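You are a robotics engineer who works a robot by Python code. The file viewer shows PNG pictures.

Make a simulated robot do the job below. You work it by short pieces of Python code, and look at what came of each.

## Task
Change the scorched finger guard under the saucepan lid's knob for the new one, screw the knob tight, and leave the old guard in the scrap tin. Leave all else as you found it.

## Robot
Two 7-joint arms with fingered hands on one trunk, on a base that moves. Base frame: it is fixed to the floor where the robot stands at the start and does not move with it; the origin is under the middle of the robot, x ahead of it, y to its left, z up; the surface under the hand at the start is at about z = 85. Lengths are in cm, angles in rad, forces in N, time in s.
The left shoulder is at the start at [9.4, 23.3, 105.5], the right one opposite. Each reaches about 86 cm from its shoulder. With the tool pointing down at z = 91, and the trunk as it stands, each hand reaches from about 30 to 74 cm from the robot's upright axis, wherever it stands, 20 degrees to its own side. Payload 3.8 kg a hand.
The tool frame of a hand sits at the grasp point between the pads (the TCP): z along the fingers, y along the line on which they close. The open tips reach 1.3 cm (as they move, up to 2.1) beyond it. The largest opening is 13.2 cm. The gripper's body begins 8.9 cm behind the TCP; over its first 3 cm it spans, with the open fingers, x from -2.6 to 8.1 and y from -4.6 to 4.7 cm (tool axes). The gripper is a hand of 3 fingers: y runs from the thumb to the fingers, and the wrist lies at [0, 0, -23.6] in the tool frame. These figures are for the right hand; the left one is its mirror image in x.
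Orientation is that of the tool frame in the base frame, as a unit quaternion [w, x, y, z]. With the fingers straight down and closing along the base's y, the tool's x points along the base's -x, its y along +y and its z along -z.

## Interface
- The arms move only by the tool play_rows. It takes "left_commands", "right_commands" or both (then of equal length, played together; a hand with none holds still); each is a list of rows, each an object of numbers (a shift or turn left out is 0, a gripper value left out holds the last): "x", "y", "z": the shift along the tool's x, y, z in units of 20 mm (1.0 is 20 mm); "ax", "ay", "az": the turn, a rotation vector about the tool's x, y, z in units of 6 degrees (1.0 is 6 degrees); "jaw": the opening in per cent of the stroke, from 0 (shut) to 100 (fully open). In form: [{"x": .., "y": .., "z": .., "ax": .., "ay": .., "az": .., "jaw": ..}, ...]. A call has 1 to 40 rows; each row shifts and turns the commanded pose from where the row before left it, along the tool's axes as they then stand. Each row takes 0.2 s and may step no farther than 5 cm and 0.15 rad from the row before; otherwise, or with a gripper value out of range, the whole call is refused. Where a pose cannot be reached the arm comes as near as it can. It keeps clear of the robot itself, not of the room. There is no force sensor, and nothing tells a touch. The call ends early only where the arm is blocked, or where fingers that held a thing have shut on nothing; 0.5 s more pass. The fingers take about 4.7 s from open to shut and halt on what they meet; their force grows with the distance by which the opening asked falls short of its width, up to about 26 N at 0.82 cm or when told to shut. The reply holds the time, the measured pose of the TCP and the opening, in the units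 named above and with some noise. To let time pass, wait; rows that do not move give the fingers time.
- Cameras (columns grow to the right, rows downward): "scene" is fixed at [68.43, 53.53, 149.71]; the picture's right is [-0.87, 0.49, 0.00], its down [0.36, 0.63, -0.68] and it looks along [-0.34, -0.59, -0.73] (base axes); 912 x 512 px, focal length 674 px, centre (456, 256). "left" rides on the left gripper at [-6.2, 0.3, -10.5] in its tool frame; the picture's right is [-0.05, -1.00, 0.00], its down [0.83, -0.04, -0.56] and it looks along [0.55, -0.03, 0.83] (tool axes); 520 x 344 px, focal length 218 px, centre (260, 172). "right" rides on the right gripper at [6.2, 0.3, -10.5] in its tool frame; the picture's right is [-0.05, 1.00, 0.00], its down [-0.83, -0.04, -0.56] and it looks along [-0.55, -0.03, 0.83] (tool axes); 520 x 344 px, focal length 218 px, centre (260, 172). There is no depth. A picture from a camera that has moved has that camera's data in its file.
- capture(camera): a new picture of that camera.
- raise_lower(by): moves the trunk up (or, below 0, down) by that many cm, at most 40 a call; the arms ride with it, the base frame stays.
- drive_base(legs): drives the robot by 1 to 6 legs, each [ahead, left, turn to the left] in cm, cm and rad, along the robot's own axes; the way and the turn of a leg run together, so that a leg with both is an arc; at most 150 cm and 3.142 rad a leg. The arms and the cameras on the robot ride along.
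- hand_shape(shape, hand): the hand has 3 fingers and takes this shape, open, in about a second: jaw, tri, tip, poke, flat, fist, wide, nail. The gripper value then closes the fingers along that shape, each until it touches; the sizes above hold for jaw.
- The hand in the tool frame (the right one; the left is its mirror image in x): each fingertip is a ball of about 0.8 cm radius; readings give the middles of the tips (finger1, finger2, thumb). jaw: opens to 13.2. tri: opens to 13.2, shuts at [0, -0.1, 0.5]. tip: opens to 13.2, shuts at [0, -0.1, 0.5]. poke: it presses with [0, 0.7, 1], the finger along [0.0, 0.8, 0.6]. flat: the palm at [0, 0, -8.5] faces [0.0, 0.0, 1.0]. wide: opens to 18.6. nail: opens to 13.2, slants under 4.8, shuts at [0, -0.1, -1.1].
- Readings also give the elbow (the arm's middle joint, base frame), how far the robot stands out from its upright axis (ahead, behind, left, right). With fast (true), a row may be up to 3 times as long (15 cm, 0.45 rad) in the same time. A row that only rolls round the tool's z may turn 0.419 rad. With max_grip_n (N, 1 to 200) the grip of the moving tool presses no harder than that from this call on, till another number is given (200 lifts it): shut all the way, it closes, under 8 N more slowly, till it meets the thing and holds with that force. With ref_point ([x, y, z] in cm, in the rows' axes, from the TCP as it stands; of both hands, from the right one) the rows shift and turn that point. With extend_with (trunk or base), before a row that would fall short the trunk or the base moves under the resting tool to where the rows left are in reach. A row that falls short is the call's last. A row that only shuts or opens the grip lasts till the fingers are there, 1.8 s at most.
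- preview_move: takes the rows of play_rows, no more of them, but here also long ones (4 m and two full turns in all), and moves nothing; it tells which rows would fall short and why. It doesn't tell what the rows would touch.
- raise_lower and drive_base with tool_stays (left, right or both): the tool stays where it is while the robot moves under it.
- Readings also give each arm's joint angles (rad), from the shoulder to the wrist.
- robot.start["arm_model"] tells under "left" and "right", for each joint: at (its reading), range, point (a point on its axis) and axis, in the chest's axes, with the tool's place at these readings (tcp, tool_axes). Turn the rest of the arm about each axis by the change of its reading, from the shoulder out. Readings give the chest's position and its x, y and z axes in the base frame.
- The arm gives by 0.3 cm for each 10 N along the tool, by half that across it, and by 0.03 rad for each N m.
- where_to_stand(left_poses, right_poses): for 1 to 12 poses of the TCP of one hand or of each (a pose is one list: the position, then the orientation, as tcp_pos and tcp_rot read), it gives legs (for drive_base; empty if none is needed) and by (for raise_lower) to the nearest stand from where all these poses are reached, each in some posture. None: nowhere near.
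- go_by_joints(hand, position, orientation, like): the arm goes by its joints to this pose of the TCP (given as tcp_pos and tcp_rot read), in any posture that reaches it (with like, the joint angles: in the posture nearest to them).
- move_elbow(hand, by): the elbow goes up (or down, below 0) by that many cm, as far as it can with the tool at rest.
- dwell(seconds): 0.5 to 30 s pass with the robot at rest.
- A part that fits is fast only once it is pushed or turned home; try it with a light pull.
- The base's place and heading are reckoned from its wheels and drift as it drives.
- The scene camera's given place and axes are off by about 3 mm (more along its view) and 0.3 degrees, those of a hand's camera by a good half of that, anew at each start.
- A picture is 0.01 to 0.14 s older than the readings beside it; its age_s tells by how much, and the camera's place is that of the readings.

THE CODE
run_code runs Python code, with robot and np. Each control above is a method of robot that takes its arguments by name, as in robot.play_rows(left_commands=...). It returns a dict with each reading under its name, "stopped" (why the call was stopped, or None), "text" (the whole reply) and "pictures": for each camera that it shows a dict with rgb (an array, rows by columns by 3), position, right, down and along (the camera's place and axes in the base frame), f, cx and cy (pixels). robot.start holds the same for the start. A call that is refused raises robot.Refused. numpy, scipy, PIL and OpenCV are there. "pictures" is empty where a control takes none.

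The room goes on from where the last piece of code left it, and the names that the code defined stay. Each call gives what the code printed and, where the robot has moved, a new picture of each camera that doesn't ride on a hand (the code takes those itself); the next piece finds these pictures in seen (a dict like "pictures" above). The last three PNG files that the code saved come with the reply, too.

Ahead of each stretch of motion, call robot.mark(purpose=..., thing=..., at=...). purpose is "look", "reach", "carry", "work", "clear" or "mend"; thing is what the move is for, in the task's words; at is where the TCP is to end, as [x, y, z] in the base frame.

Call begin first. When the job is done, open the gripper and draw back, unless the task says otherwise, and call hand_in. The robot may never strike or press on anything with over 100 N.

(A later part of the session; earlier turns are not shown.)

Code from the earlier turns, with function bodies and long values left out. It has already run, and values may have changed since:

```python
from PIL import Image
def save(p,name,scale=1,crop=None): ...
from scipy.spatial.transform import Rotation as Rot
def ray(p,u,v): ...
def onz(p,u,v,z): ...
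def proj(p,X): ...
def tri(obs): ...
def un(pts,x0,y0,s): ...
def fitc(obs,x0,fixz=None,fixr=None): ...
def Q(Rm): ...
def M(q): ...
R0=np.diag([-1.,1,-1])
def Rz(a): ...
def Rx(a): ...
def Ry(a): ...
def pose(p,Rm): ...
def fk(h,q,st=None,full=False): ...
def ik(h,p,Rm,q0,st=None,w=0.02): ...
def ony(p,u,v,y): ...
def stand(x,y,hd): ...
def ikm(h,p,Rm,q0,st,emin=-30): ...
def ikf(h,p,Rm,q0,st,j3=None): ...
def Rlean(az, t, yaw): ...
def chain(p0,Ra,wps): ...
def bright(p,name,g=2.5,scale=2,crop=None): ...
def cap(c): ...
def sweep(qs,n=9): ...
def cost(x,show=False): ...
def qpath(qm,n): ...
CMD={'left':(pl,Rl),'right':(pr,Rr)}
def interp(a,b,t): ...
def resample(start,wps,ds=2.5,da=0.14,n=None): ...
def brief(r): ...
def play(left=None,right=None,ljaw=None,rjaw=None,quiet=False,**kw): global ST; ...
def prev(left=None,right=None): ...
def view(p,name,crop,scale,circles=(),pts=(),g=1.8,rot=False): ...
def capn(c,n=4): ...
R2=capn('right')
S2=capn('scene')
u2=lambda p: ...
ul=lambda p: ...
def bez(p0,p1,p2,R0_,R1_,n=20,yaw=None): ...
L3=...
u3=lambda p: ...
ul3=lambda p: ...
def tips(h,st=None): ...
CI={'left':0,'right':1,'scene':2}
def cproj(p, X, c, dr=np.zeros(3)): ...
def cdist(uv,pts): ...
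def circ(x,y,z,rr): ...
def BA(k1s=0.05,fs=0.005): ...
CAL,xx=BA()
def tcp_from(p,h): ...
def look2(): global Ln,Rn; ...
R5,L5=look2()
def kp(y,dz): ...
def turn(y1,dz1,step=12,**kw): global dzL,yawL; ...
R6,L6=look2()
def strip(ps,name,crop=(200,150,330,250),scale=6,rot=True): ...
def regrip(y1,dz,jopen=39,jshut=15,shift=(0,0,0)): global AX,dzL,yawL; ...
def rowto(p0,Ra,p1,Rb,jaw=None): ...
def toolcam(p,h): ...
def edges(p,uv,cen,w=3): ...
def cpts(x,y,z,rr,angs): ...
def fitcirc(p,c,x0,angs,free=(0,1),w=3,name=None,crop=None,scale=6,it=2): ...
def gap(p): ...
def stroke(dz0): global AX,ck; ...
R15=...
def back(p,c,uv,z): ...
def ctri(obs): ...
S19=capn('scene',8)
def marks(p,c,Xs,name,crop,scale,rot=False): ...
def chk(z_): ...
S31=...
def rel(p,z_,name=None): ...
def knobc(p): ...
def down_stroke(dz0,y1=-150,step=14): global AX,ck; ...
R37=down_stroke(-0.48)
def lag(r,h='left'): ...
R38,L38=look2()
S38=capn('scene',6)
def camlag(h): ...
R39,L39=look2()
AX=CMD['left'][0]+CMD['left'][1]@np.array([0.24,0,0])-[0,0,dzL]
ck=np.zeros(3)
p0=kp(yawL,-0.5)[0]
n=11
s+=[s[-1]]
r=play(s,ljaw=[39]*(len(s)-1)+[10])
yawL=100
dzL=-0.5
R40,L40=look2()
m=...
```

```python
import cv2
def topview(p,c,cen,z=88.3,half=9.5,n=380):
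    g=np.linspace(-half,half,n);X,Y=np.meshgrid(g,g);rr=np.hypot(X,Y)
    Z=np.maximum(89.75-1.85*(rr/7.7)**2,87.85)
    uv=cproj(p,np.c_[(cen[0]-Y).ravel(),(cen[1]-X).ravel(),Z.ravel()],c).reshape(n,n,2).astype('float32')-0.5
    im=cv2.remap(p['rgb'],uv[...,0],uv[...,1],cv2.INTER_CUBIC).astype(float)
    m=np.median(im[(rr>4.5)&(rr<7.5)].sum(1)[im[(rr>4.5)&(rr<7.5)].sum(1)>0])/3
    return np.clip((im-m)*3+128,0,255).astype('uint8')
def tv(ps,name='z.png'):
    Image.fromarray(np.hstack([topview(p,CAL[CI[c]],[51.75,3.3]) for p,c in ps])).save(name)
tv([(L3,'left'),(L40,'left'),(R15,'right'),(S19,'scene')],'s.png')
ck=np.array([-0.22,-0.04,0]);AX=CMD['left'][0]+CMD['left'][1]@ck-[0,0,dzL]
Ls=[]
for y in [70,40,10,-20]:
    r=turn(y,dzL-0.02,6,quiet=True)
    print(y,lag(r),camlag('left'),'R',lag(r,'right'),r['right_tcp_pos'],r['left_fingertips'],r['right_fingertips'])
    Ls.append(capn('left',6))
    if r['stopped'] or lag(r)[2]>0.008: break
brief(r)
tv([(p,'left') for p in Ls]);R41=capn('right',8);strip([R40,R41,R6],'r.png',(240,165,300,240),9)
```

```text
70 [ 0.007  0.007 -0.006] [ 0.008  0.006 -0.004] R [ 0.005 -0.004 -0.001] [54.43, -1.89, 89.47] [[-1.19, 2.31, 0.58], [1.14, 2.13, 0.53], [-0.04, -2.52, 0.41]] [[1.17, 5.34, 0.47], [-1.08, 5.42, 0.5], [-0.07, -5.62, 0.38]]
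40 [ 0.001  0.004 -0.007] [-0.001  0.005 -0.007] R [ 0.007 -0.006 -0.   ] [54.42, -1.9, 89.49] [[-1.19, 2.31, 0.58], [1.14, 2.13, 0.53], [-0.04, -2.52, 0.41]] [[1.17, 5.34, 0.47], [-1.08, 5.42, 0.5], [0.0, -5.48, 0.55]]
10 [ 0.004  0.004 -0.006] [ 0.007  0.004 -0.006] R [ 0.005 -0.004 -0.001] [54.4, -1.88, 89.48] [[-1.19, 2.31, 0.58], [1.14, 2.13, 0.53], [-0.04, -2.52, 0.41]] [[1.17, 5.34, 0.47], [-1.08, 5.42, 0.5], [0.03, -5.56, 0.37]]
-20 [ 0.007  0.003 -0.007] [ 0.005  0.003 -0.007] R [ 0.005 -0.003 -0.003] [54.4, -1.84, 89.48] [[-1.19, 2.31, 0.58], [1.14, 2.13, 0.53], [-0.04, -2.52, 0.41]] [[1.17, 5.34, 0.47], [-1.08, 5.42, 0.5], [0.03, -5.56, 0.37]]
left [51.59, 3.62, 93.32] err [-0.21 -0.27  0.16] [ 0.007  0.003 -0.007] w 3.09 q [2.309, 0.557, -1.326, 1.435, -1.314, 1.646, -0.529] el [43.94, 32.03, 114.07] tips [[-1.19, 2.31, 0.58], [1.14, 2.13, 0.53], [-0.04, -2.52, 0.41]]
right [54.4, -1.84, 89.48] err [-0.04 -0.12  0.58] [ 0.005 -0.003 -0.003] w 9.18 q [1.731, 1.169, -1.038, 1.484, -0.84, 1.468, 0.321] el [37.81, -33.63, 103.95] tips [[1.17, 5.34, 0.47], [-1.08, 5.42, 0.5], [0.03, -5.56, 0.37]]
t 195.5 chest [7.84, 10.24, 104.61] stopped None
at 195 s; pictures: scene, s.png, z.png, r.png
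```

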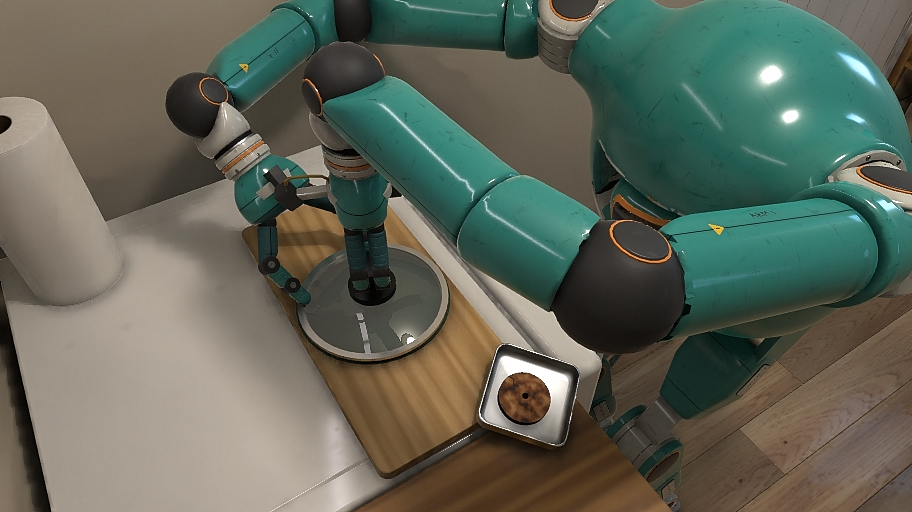

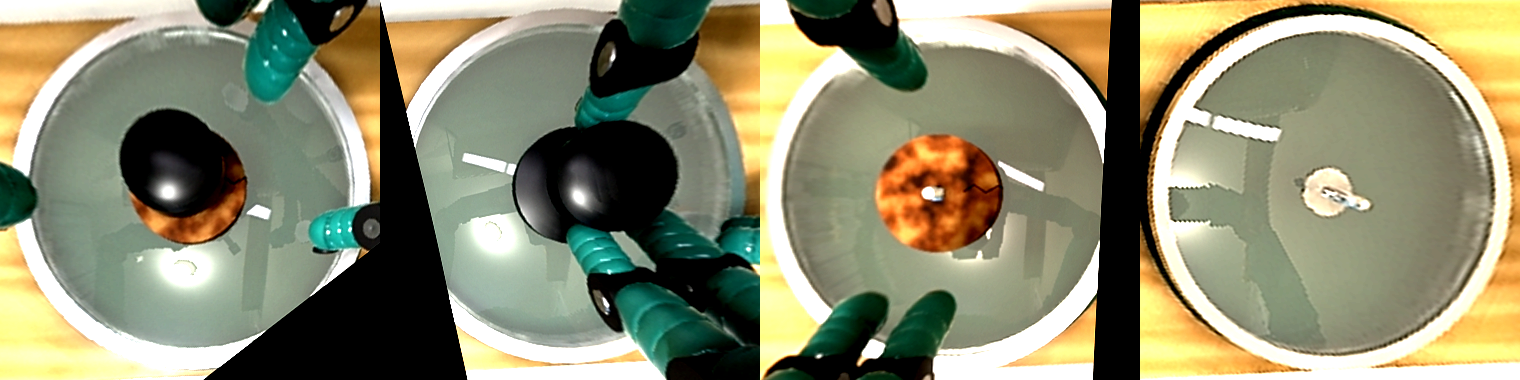

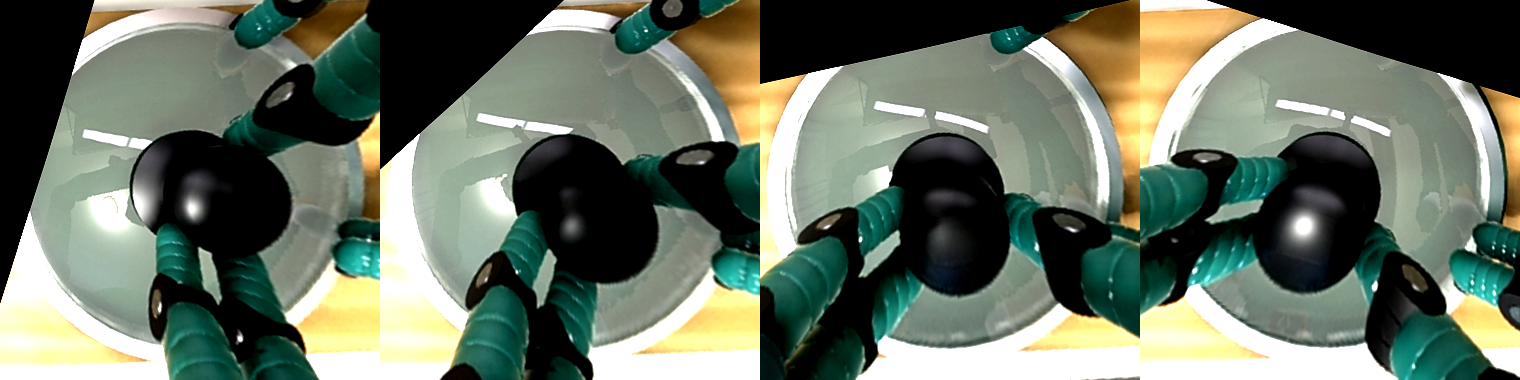

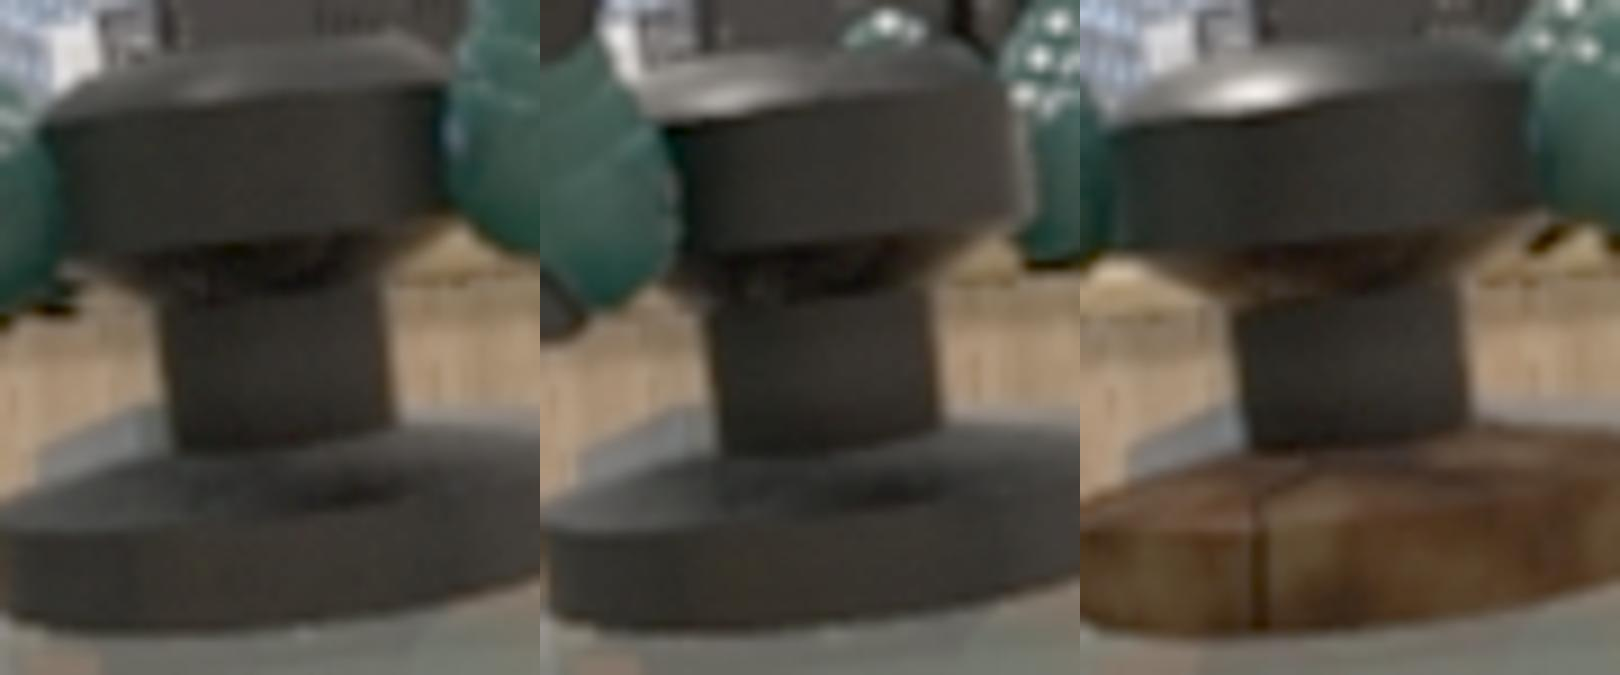

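```python
Rt=[R41]
for y in [-50,-80,-110,-140]:
    r=turn(y,dzL-0.01,6,quiet=True)
    print(y,lag(r),camlag('left'),'R',lag(r,'right'),r['right_tcp_pos'],r['left_fingertips'],r['right_fingertips'])
    Rt.append(capn('right',8))
    if r['stopped'] or lag(r)[2]>0.006: break
brief(r)
strip(Rt,'z.png',(242,165,298,240),6.5);R42,L42=look2()
```

```text
-50 [ 0.009  0.005 -0.012] [ 0.006  0.005 -0.01 ] R [ 0.005 -0.007 -0.008] [54.4, -1.84, 89.48] [[-1.19, 2.31, 0.58], [1.14, 2.13, 0.53], [-0.04, -2.52, 0.41]] [[1.17, 5.34, 0.47], [-1.08, 5.42, 0.5], [0.03, -5.56, 0.37]]
-80 [ 0.007  0.005 -0.006] [ 0.005  0.001 -0.006] R [ 0.003 -0.006 -0.009] [54.43, -1.83, 89.48] [[-1.19, 2.31, 0.58], [1.14, 2.13, 0.53], [-0.04, -2.52, 0.41]] [[1.17, 5.34, 0.47], [-1.08, 5.42, 0.5], [0.03, -5.56, 0.37]]
-110 [0.005 0.006 0.001] [0.002 0.004 0.   ] R [ 0.007 -0.006 -0.011] [54.47, -1.67, 89.58] [[-1.19, 2.31, 0.58], [1.14, 2.13, 0.53], [-0.04, -2.52, 0.41]] [[1.17, 5.34, 0.47], [-1.08, 5.42, 0.5], [0.03, -5.56, 0.37]]
-140 [0.001 0.003 0.009] [0.002 0.002 0.009] R [ 0.007 -0.009 -0.009] [54.5, -1.7, 89.55] [[-1.19, 2.31, 0.58], [1.21, 1.98, 0.4], [-0.04, -2.52, 0.41]] [[1.22, 5.45, 0.55], [-1.08, 5.42, 0.5], [-0.06, -5.56, 0.42]]
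left [52.13, 3.81, 93.48] err [-0.06 -0.07  0.36] [0.001 0.003 0.009] w 3.09 q [2.231, 0.532, -1.199, 1.417, -1.412, 1.738, -2.606] el [44.25, 32.19, 111.61] tips [[-1.19, 2.31, 0.58], [1.21, 1.98, 0.4], [-0.04, -2.52, 0.41]]
right [54.5, -1.7, 89.55] err [0.06 0.02 0.65] [ 0.007 -0.009 -0.009] w 9.16 q [1.731, 1.175, -1.035, 1.492, -0.84, 1.461, 0.325] el [37.49, -33.97, 103.82] tips [[1.22, 5.45, 0.55], [-1.08, 5.42, 0.5], [-0.06, -5.56, 0.42]]
t 201.2 chest [8.03, 10.33, 104.45] stopped None
cam-tcp err R [-0.04  0.04  0.69] L [ 0.24 -0.23  0.2 ]
at 201 s; pictures: scene, z.png, r.png, l.png
```

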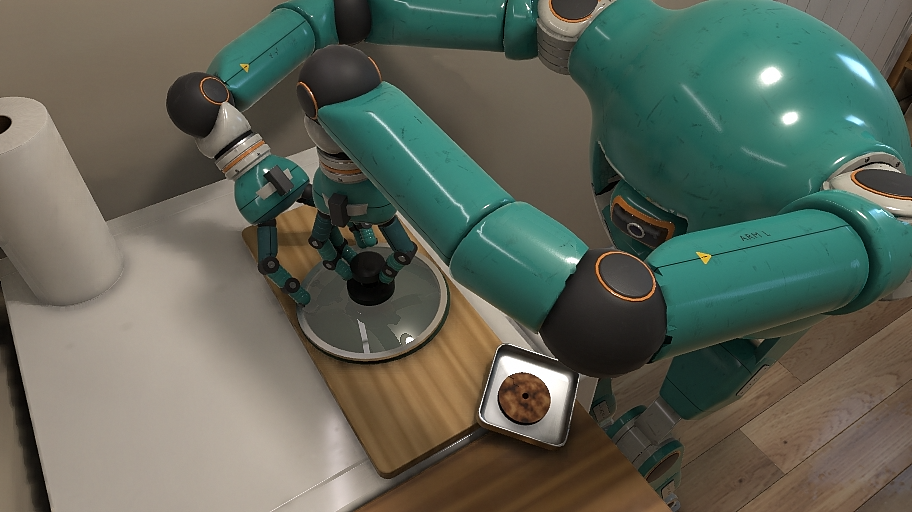

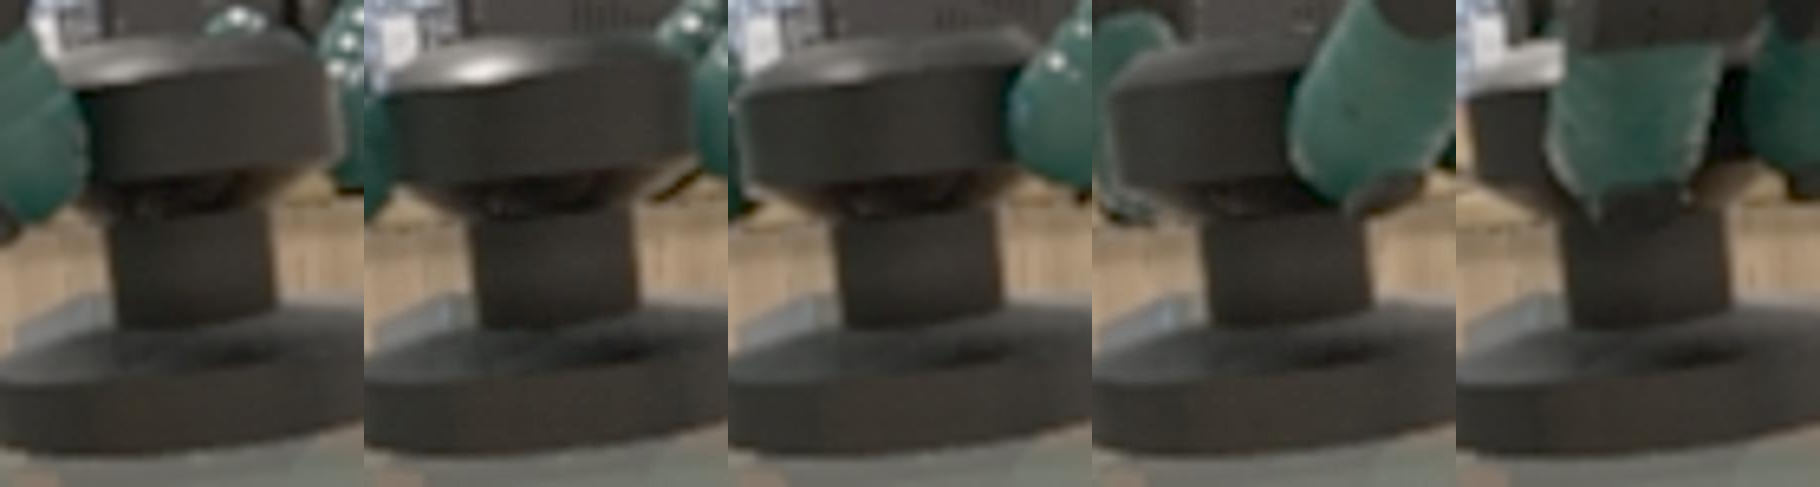

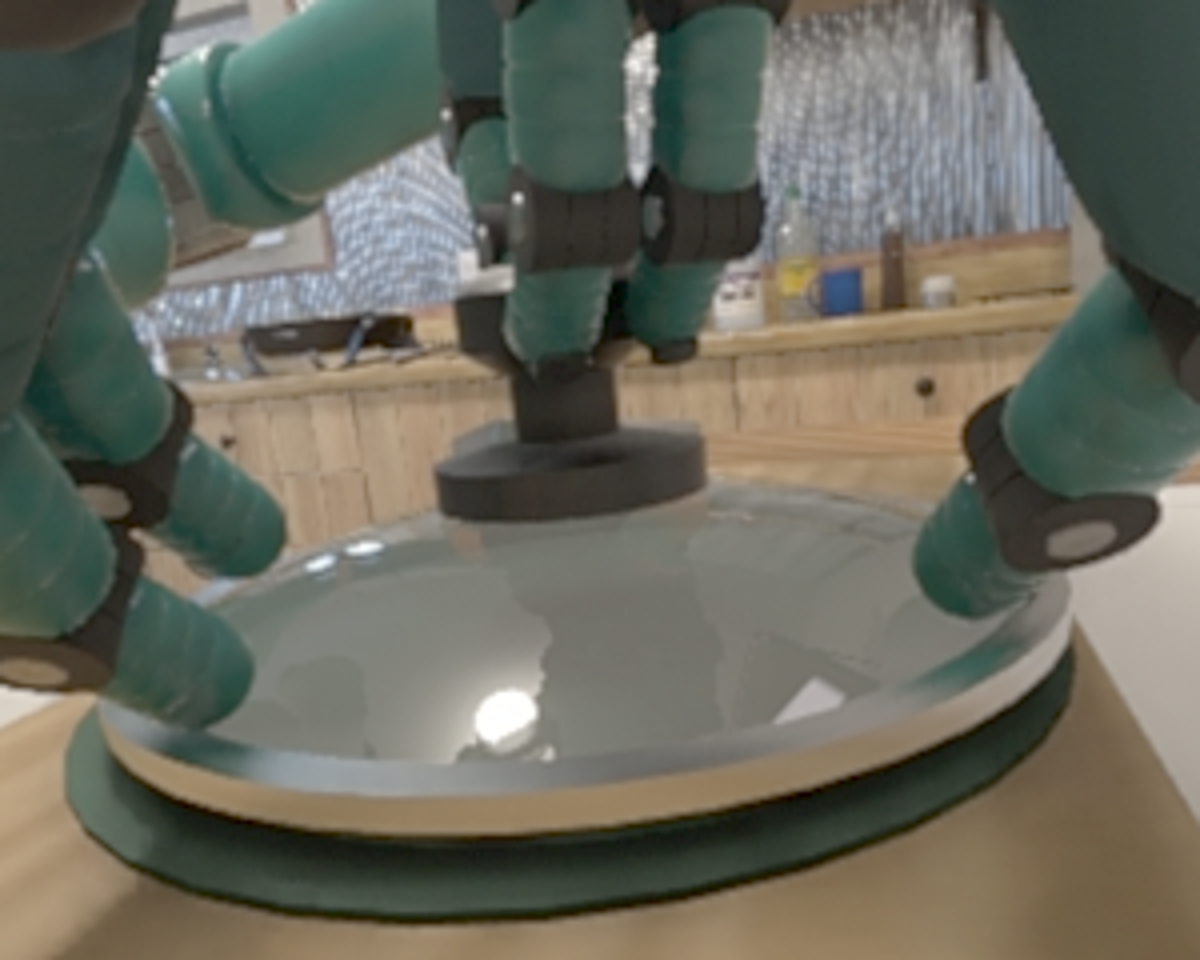

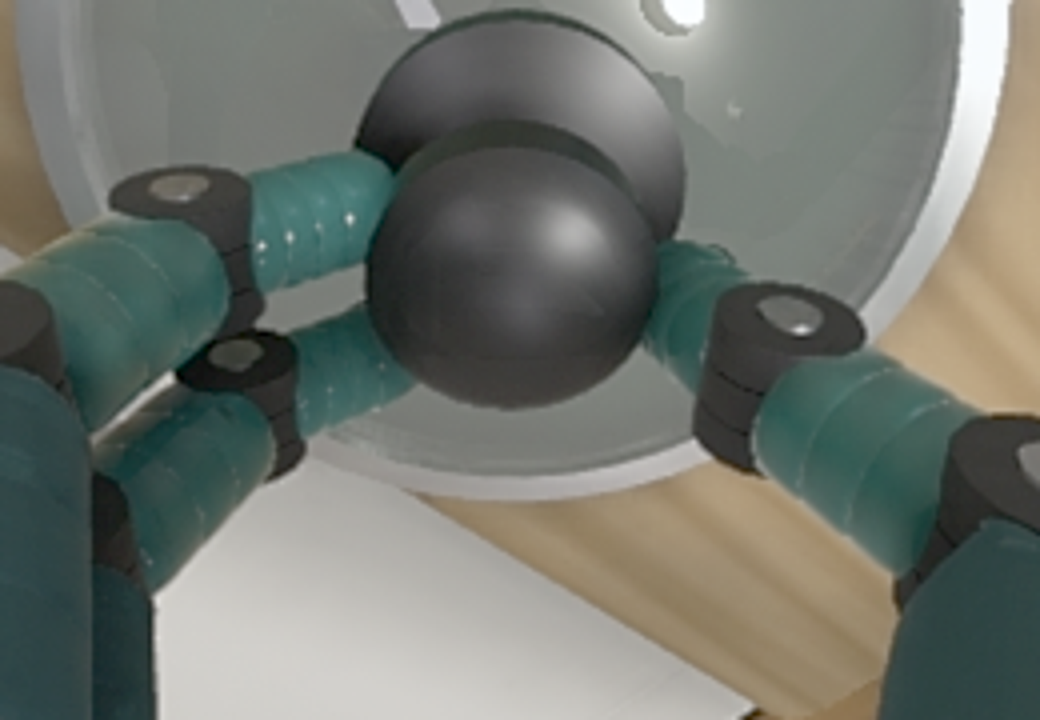

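```python
r=turn(-155,dzL,5,quiet=True)
print(lag(r),camlag('left'),'R',lag(r,'right'));brief(r)
R43,L43=look2();strip([R42,R43,R5],'z.png',(240,165,300,240),9)
```

```text
[ 0.002 -0.002  0.009] [ 0.001 -0.004  0.011] R [ 0.005 -0.007 -0.008]
left [52.33, 3.71, 93.36] err [ 0.12 -0.12  0.24] [ 0.002 -0.002  0.009] w 2.97 q [2.224, 0.525, -1.187, 1.415, -1.426, 1.749, -2.864] el [44.6, 32.11, 111.15] tips [[-1.22, 2.55, 0.5], [1.18, 1.74, 0.52], [-0.08, -2.48, 0.45]]
right [54.47, -1.93, 89.47] err [ 0.03 -0.21  0.57] [ 0.005 -0.007 -0.008] w 9.25 q [1.733, 1.175, -1.037, 1.489, -0.84, 1.464, 0.323] el [37.73, -33.87, 103.75] tips [[1.18, 5.56, 0.55], [-1.08, 5.42, 0.5], [0.05, -5.38, 0.47]]
t 202.2 chest [8.03, 10.3, 104.45] stopped None
cam-tcp err R [ 0.05 -0.11  0.71] L [ 0.21 -0.38  0.21]
at 202 s; pictures: scene, r.png, l.png, z.png
```

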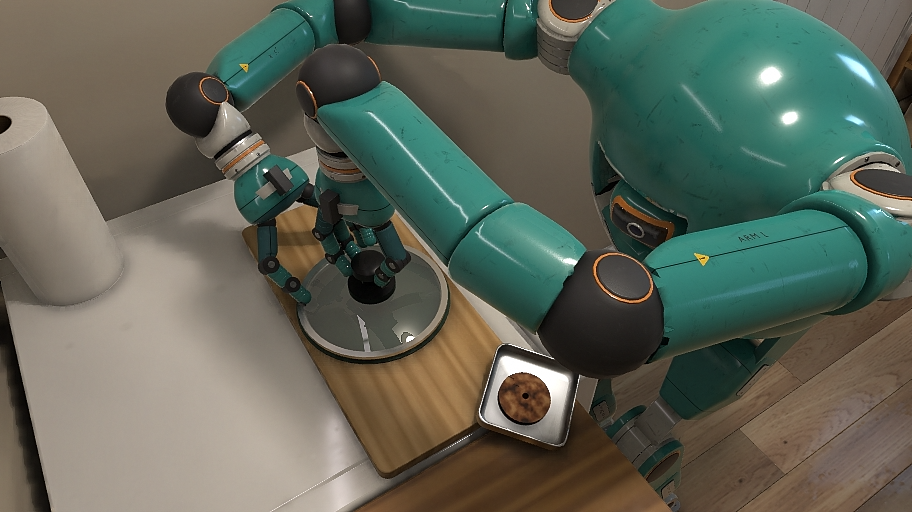

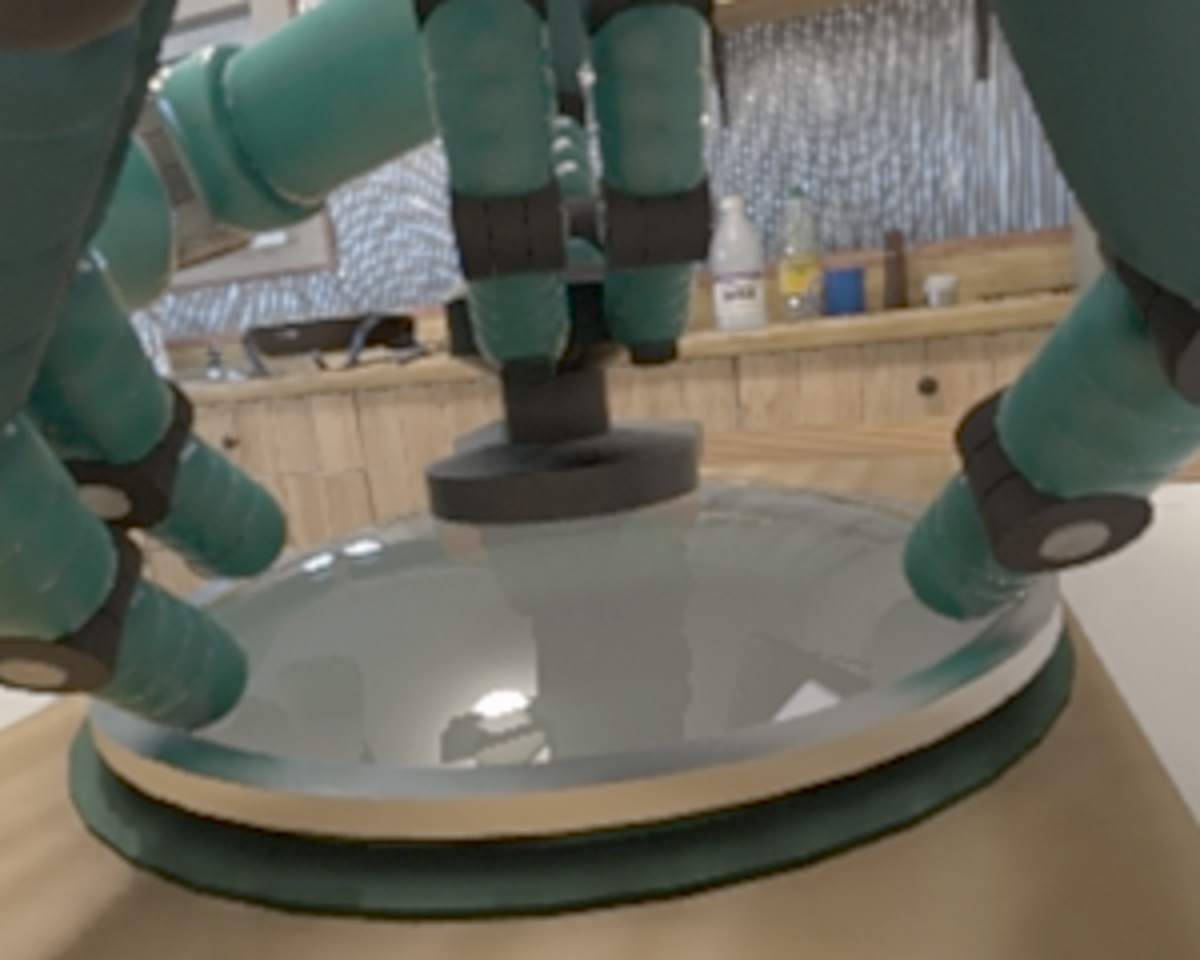

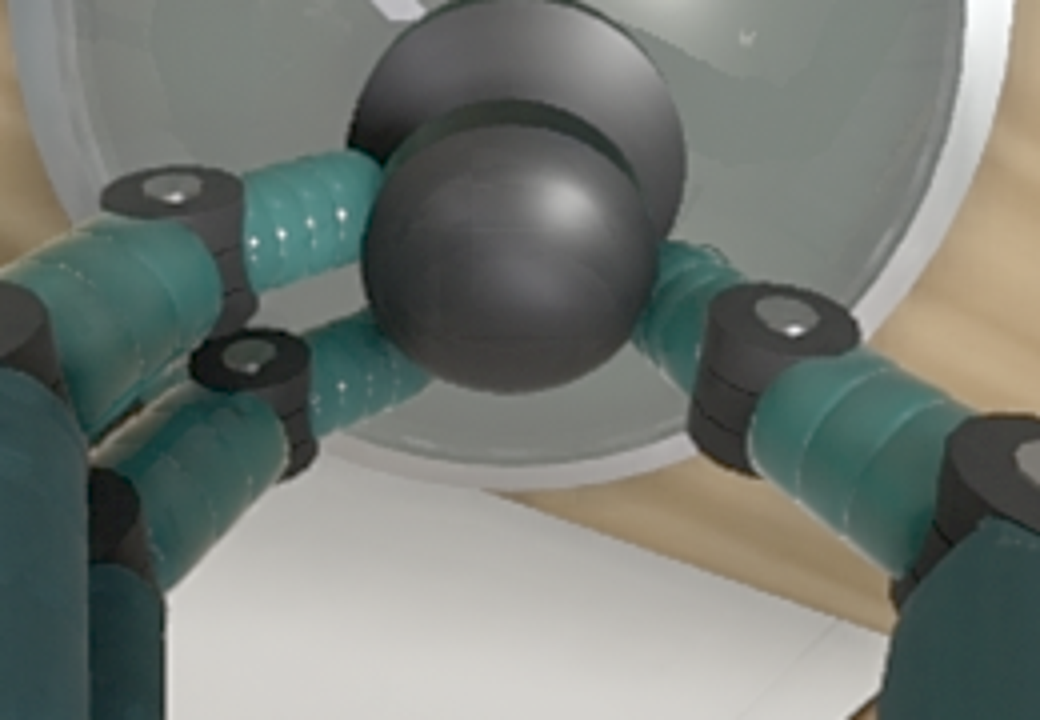

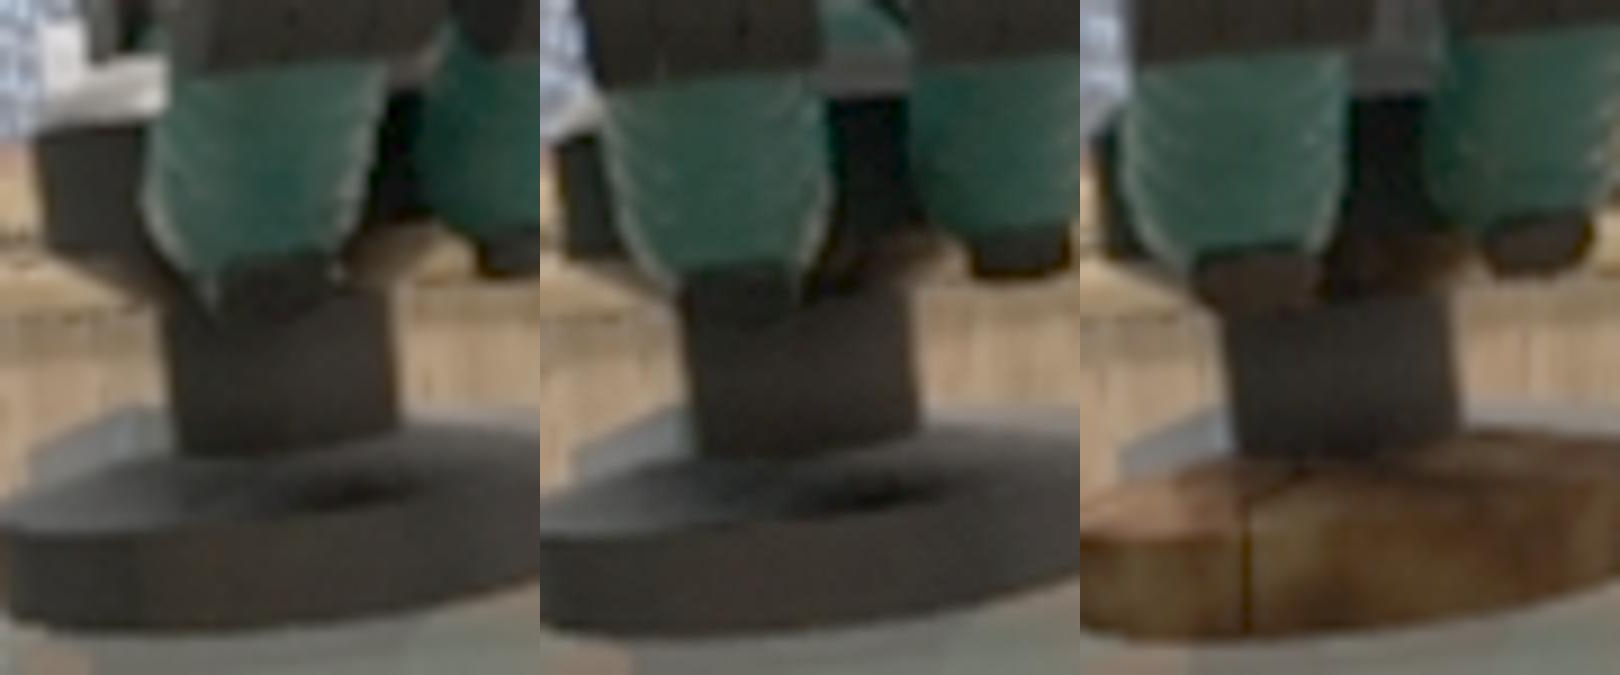

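```python
pl_end=np.array([51.,24.,104.]);pr_end=np.array([57.,-4.5,102.])
robot.mark(purpose='clear',thing="saucepan lid's knob",at=pl_end.tolist())
r=play([CMD['left']],ljaw=46,quiet=True)
p0,Ra=CMD['left'];q0_,Rq=CMD['right']
sl=[(p0+[0,0,1.0],Ra),(p0+[0,0,2.5],Ra)]
sl+=resample(sl[-1],bez(sl[-1][0],p0+[0,1,10],pl_end,Ra,Ra),n=10)
sr=[(q0_,Rq)]*2+resample((q0_,Rq),bez(q0_,q0_+[0,0,8],pr_end,Rq,Rq),n=10)
if prev(sl,sr):
    r=play(sl,sr,ljaw=70)
    SF=capn('scene',6);RF=capn('right',6)
    strip([R2,RF],'r.png',(200,20,320,150),6);view(SF,'s.png',(220,170,620,480),3.5,g=1.4)
```

```text
every row is in reach
left fingertips at the last pose, as now bent (base frame): [[51.5, 19.7, 103.9], [53.7, 20.6, 103.9], [49.4, 27.2, 104.0]]
right fingertips at the last pose, as now bent (base frame): [[52.1, -7.3, 101.3], [51.5, -5.6, 102.9], [61.8, -2.1, 101.3]]
left [50.8, 23.63, 104.36] err [-0.2  -0.37  0.36] [-0.004  0.001  0.003] w 9.1 q [2.19, 1.047, -0.944, 1.698, -1.237, 2.005, -3.011] el [39.9, 48.12, 114.29] tips [[-1.2, 5.46, 0.61], [1.19, 5.34, 0.53], [0.03, -5.48, 0.4]]
right [56.99, -4.53, 101.85] err [-0.01 -0.03 -0.15] [-0.    -0.    -0.001] w 9.09 q [1.963, 1.143, -0.99, 1.229, -0.773, 1.754, 0.382] el [39.0, -31.37, 109.41] tips [[1.15, 5.4, 0.54], [-1.08, 5.42, 0.5], [-0.01, -5.58, 0.36]]
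t 206.6 chest [7.98, 10.29, 104.57] stopped None
at 207 s; pictures: scene, r.png, s.png
```

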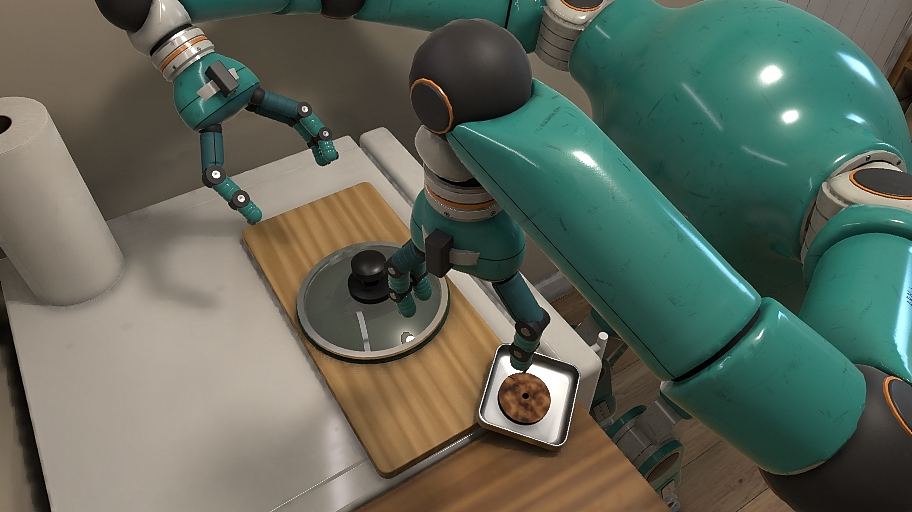

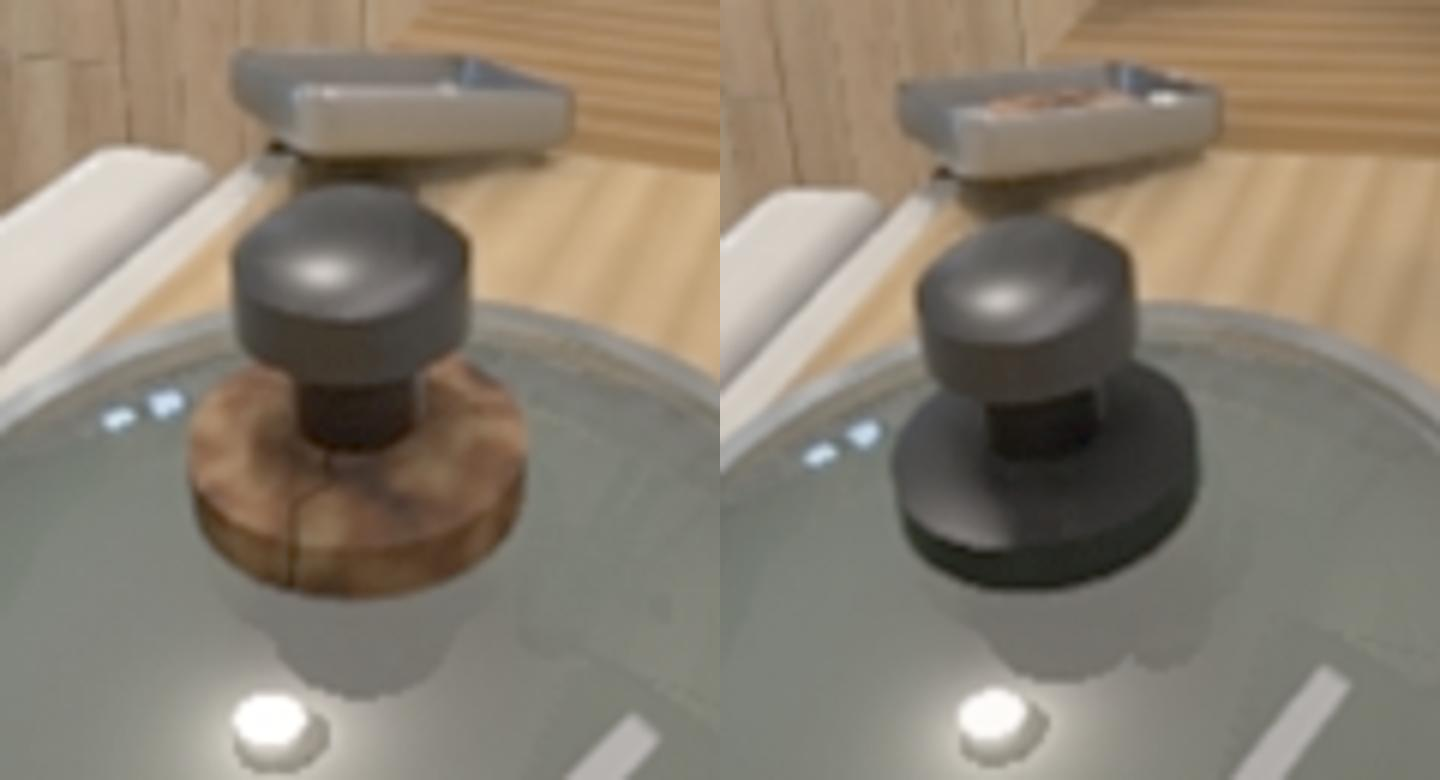

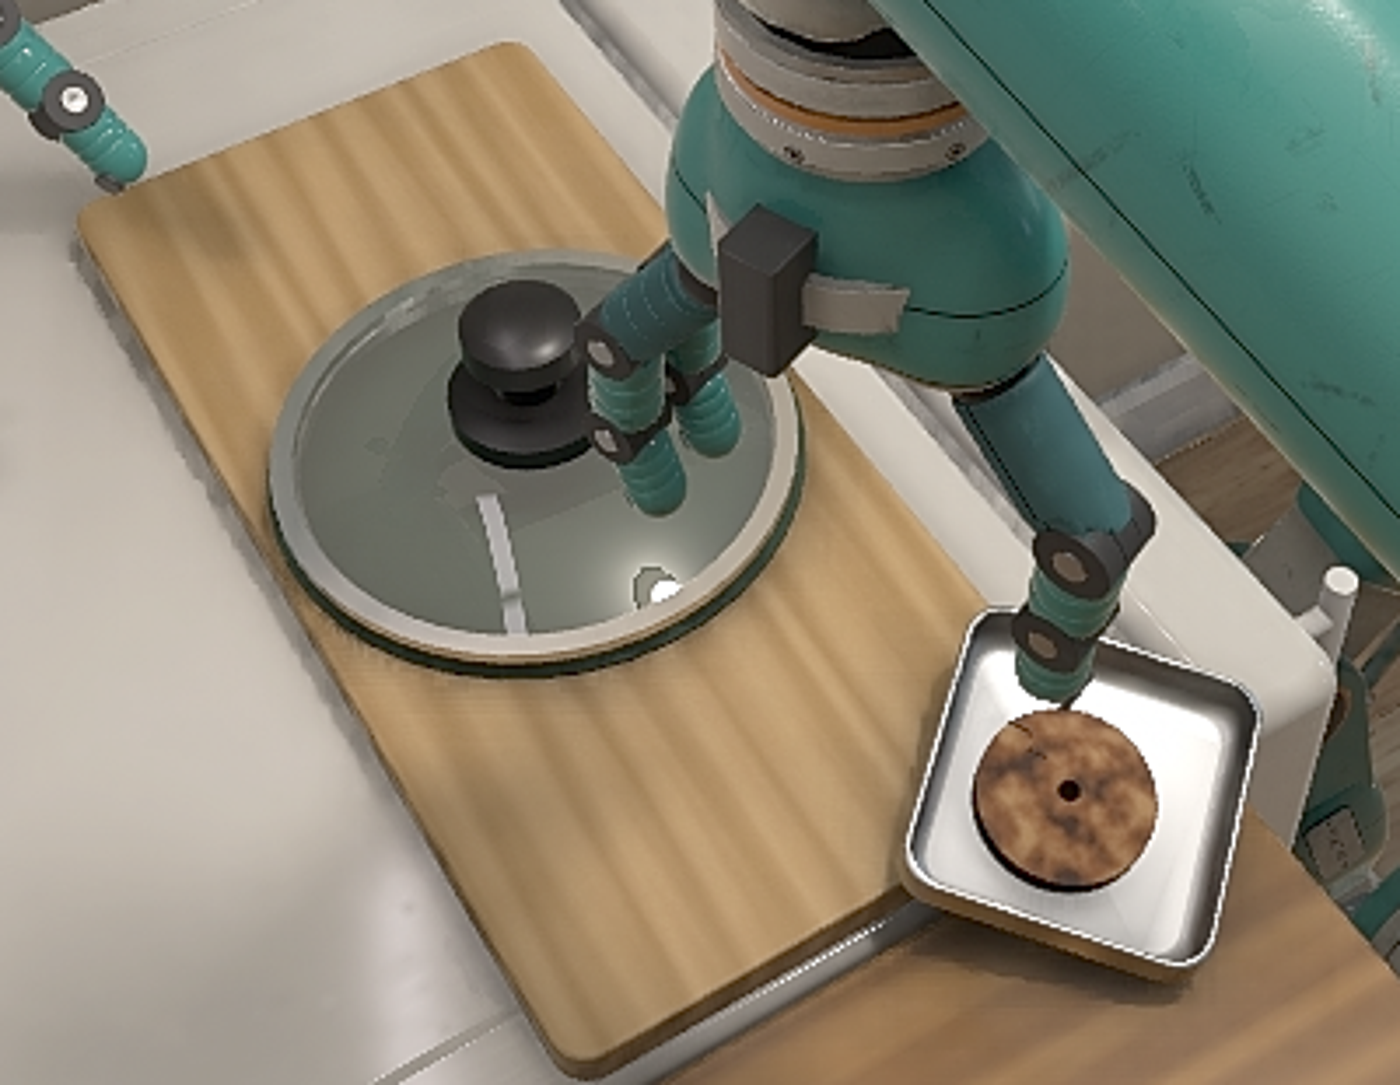

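Request:
hand_in()

```text
Handed in.
```

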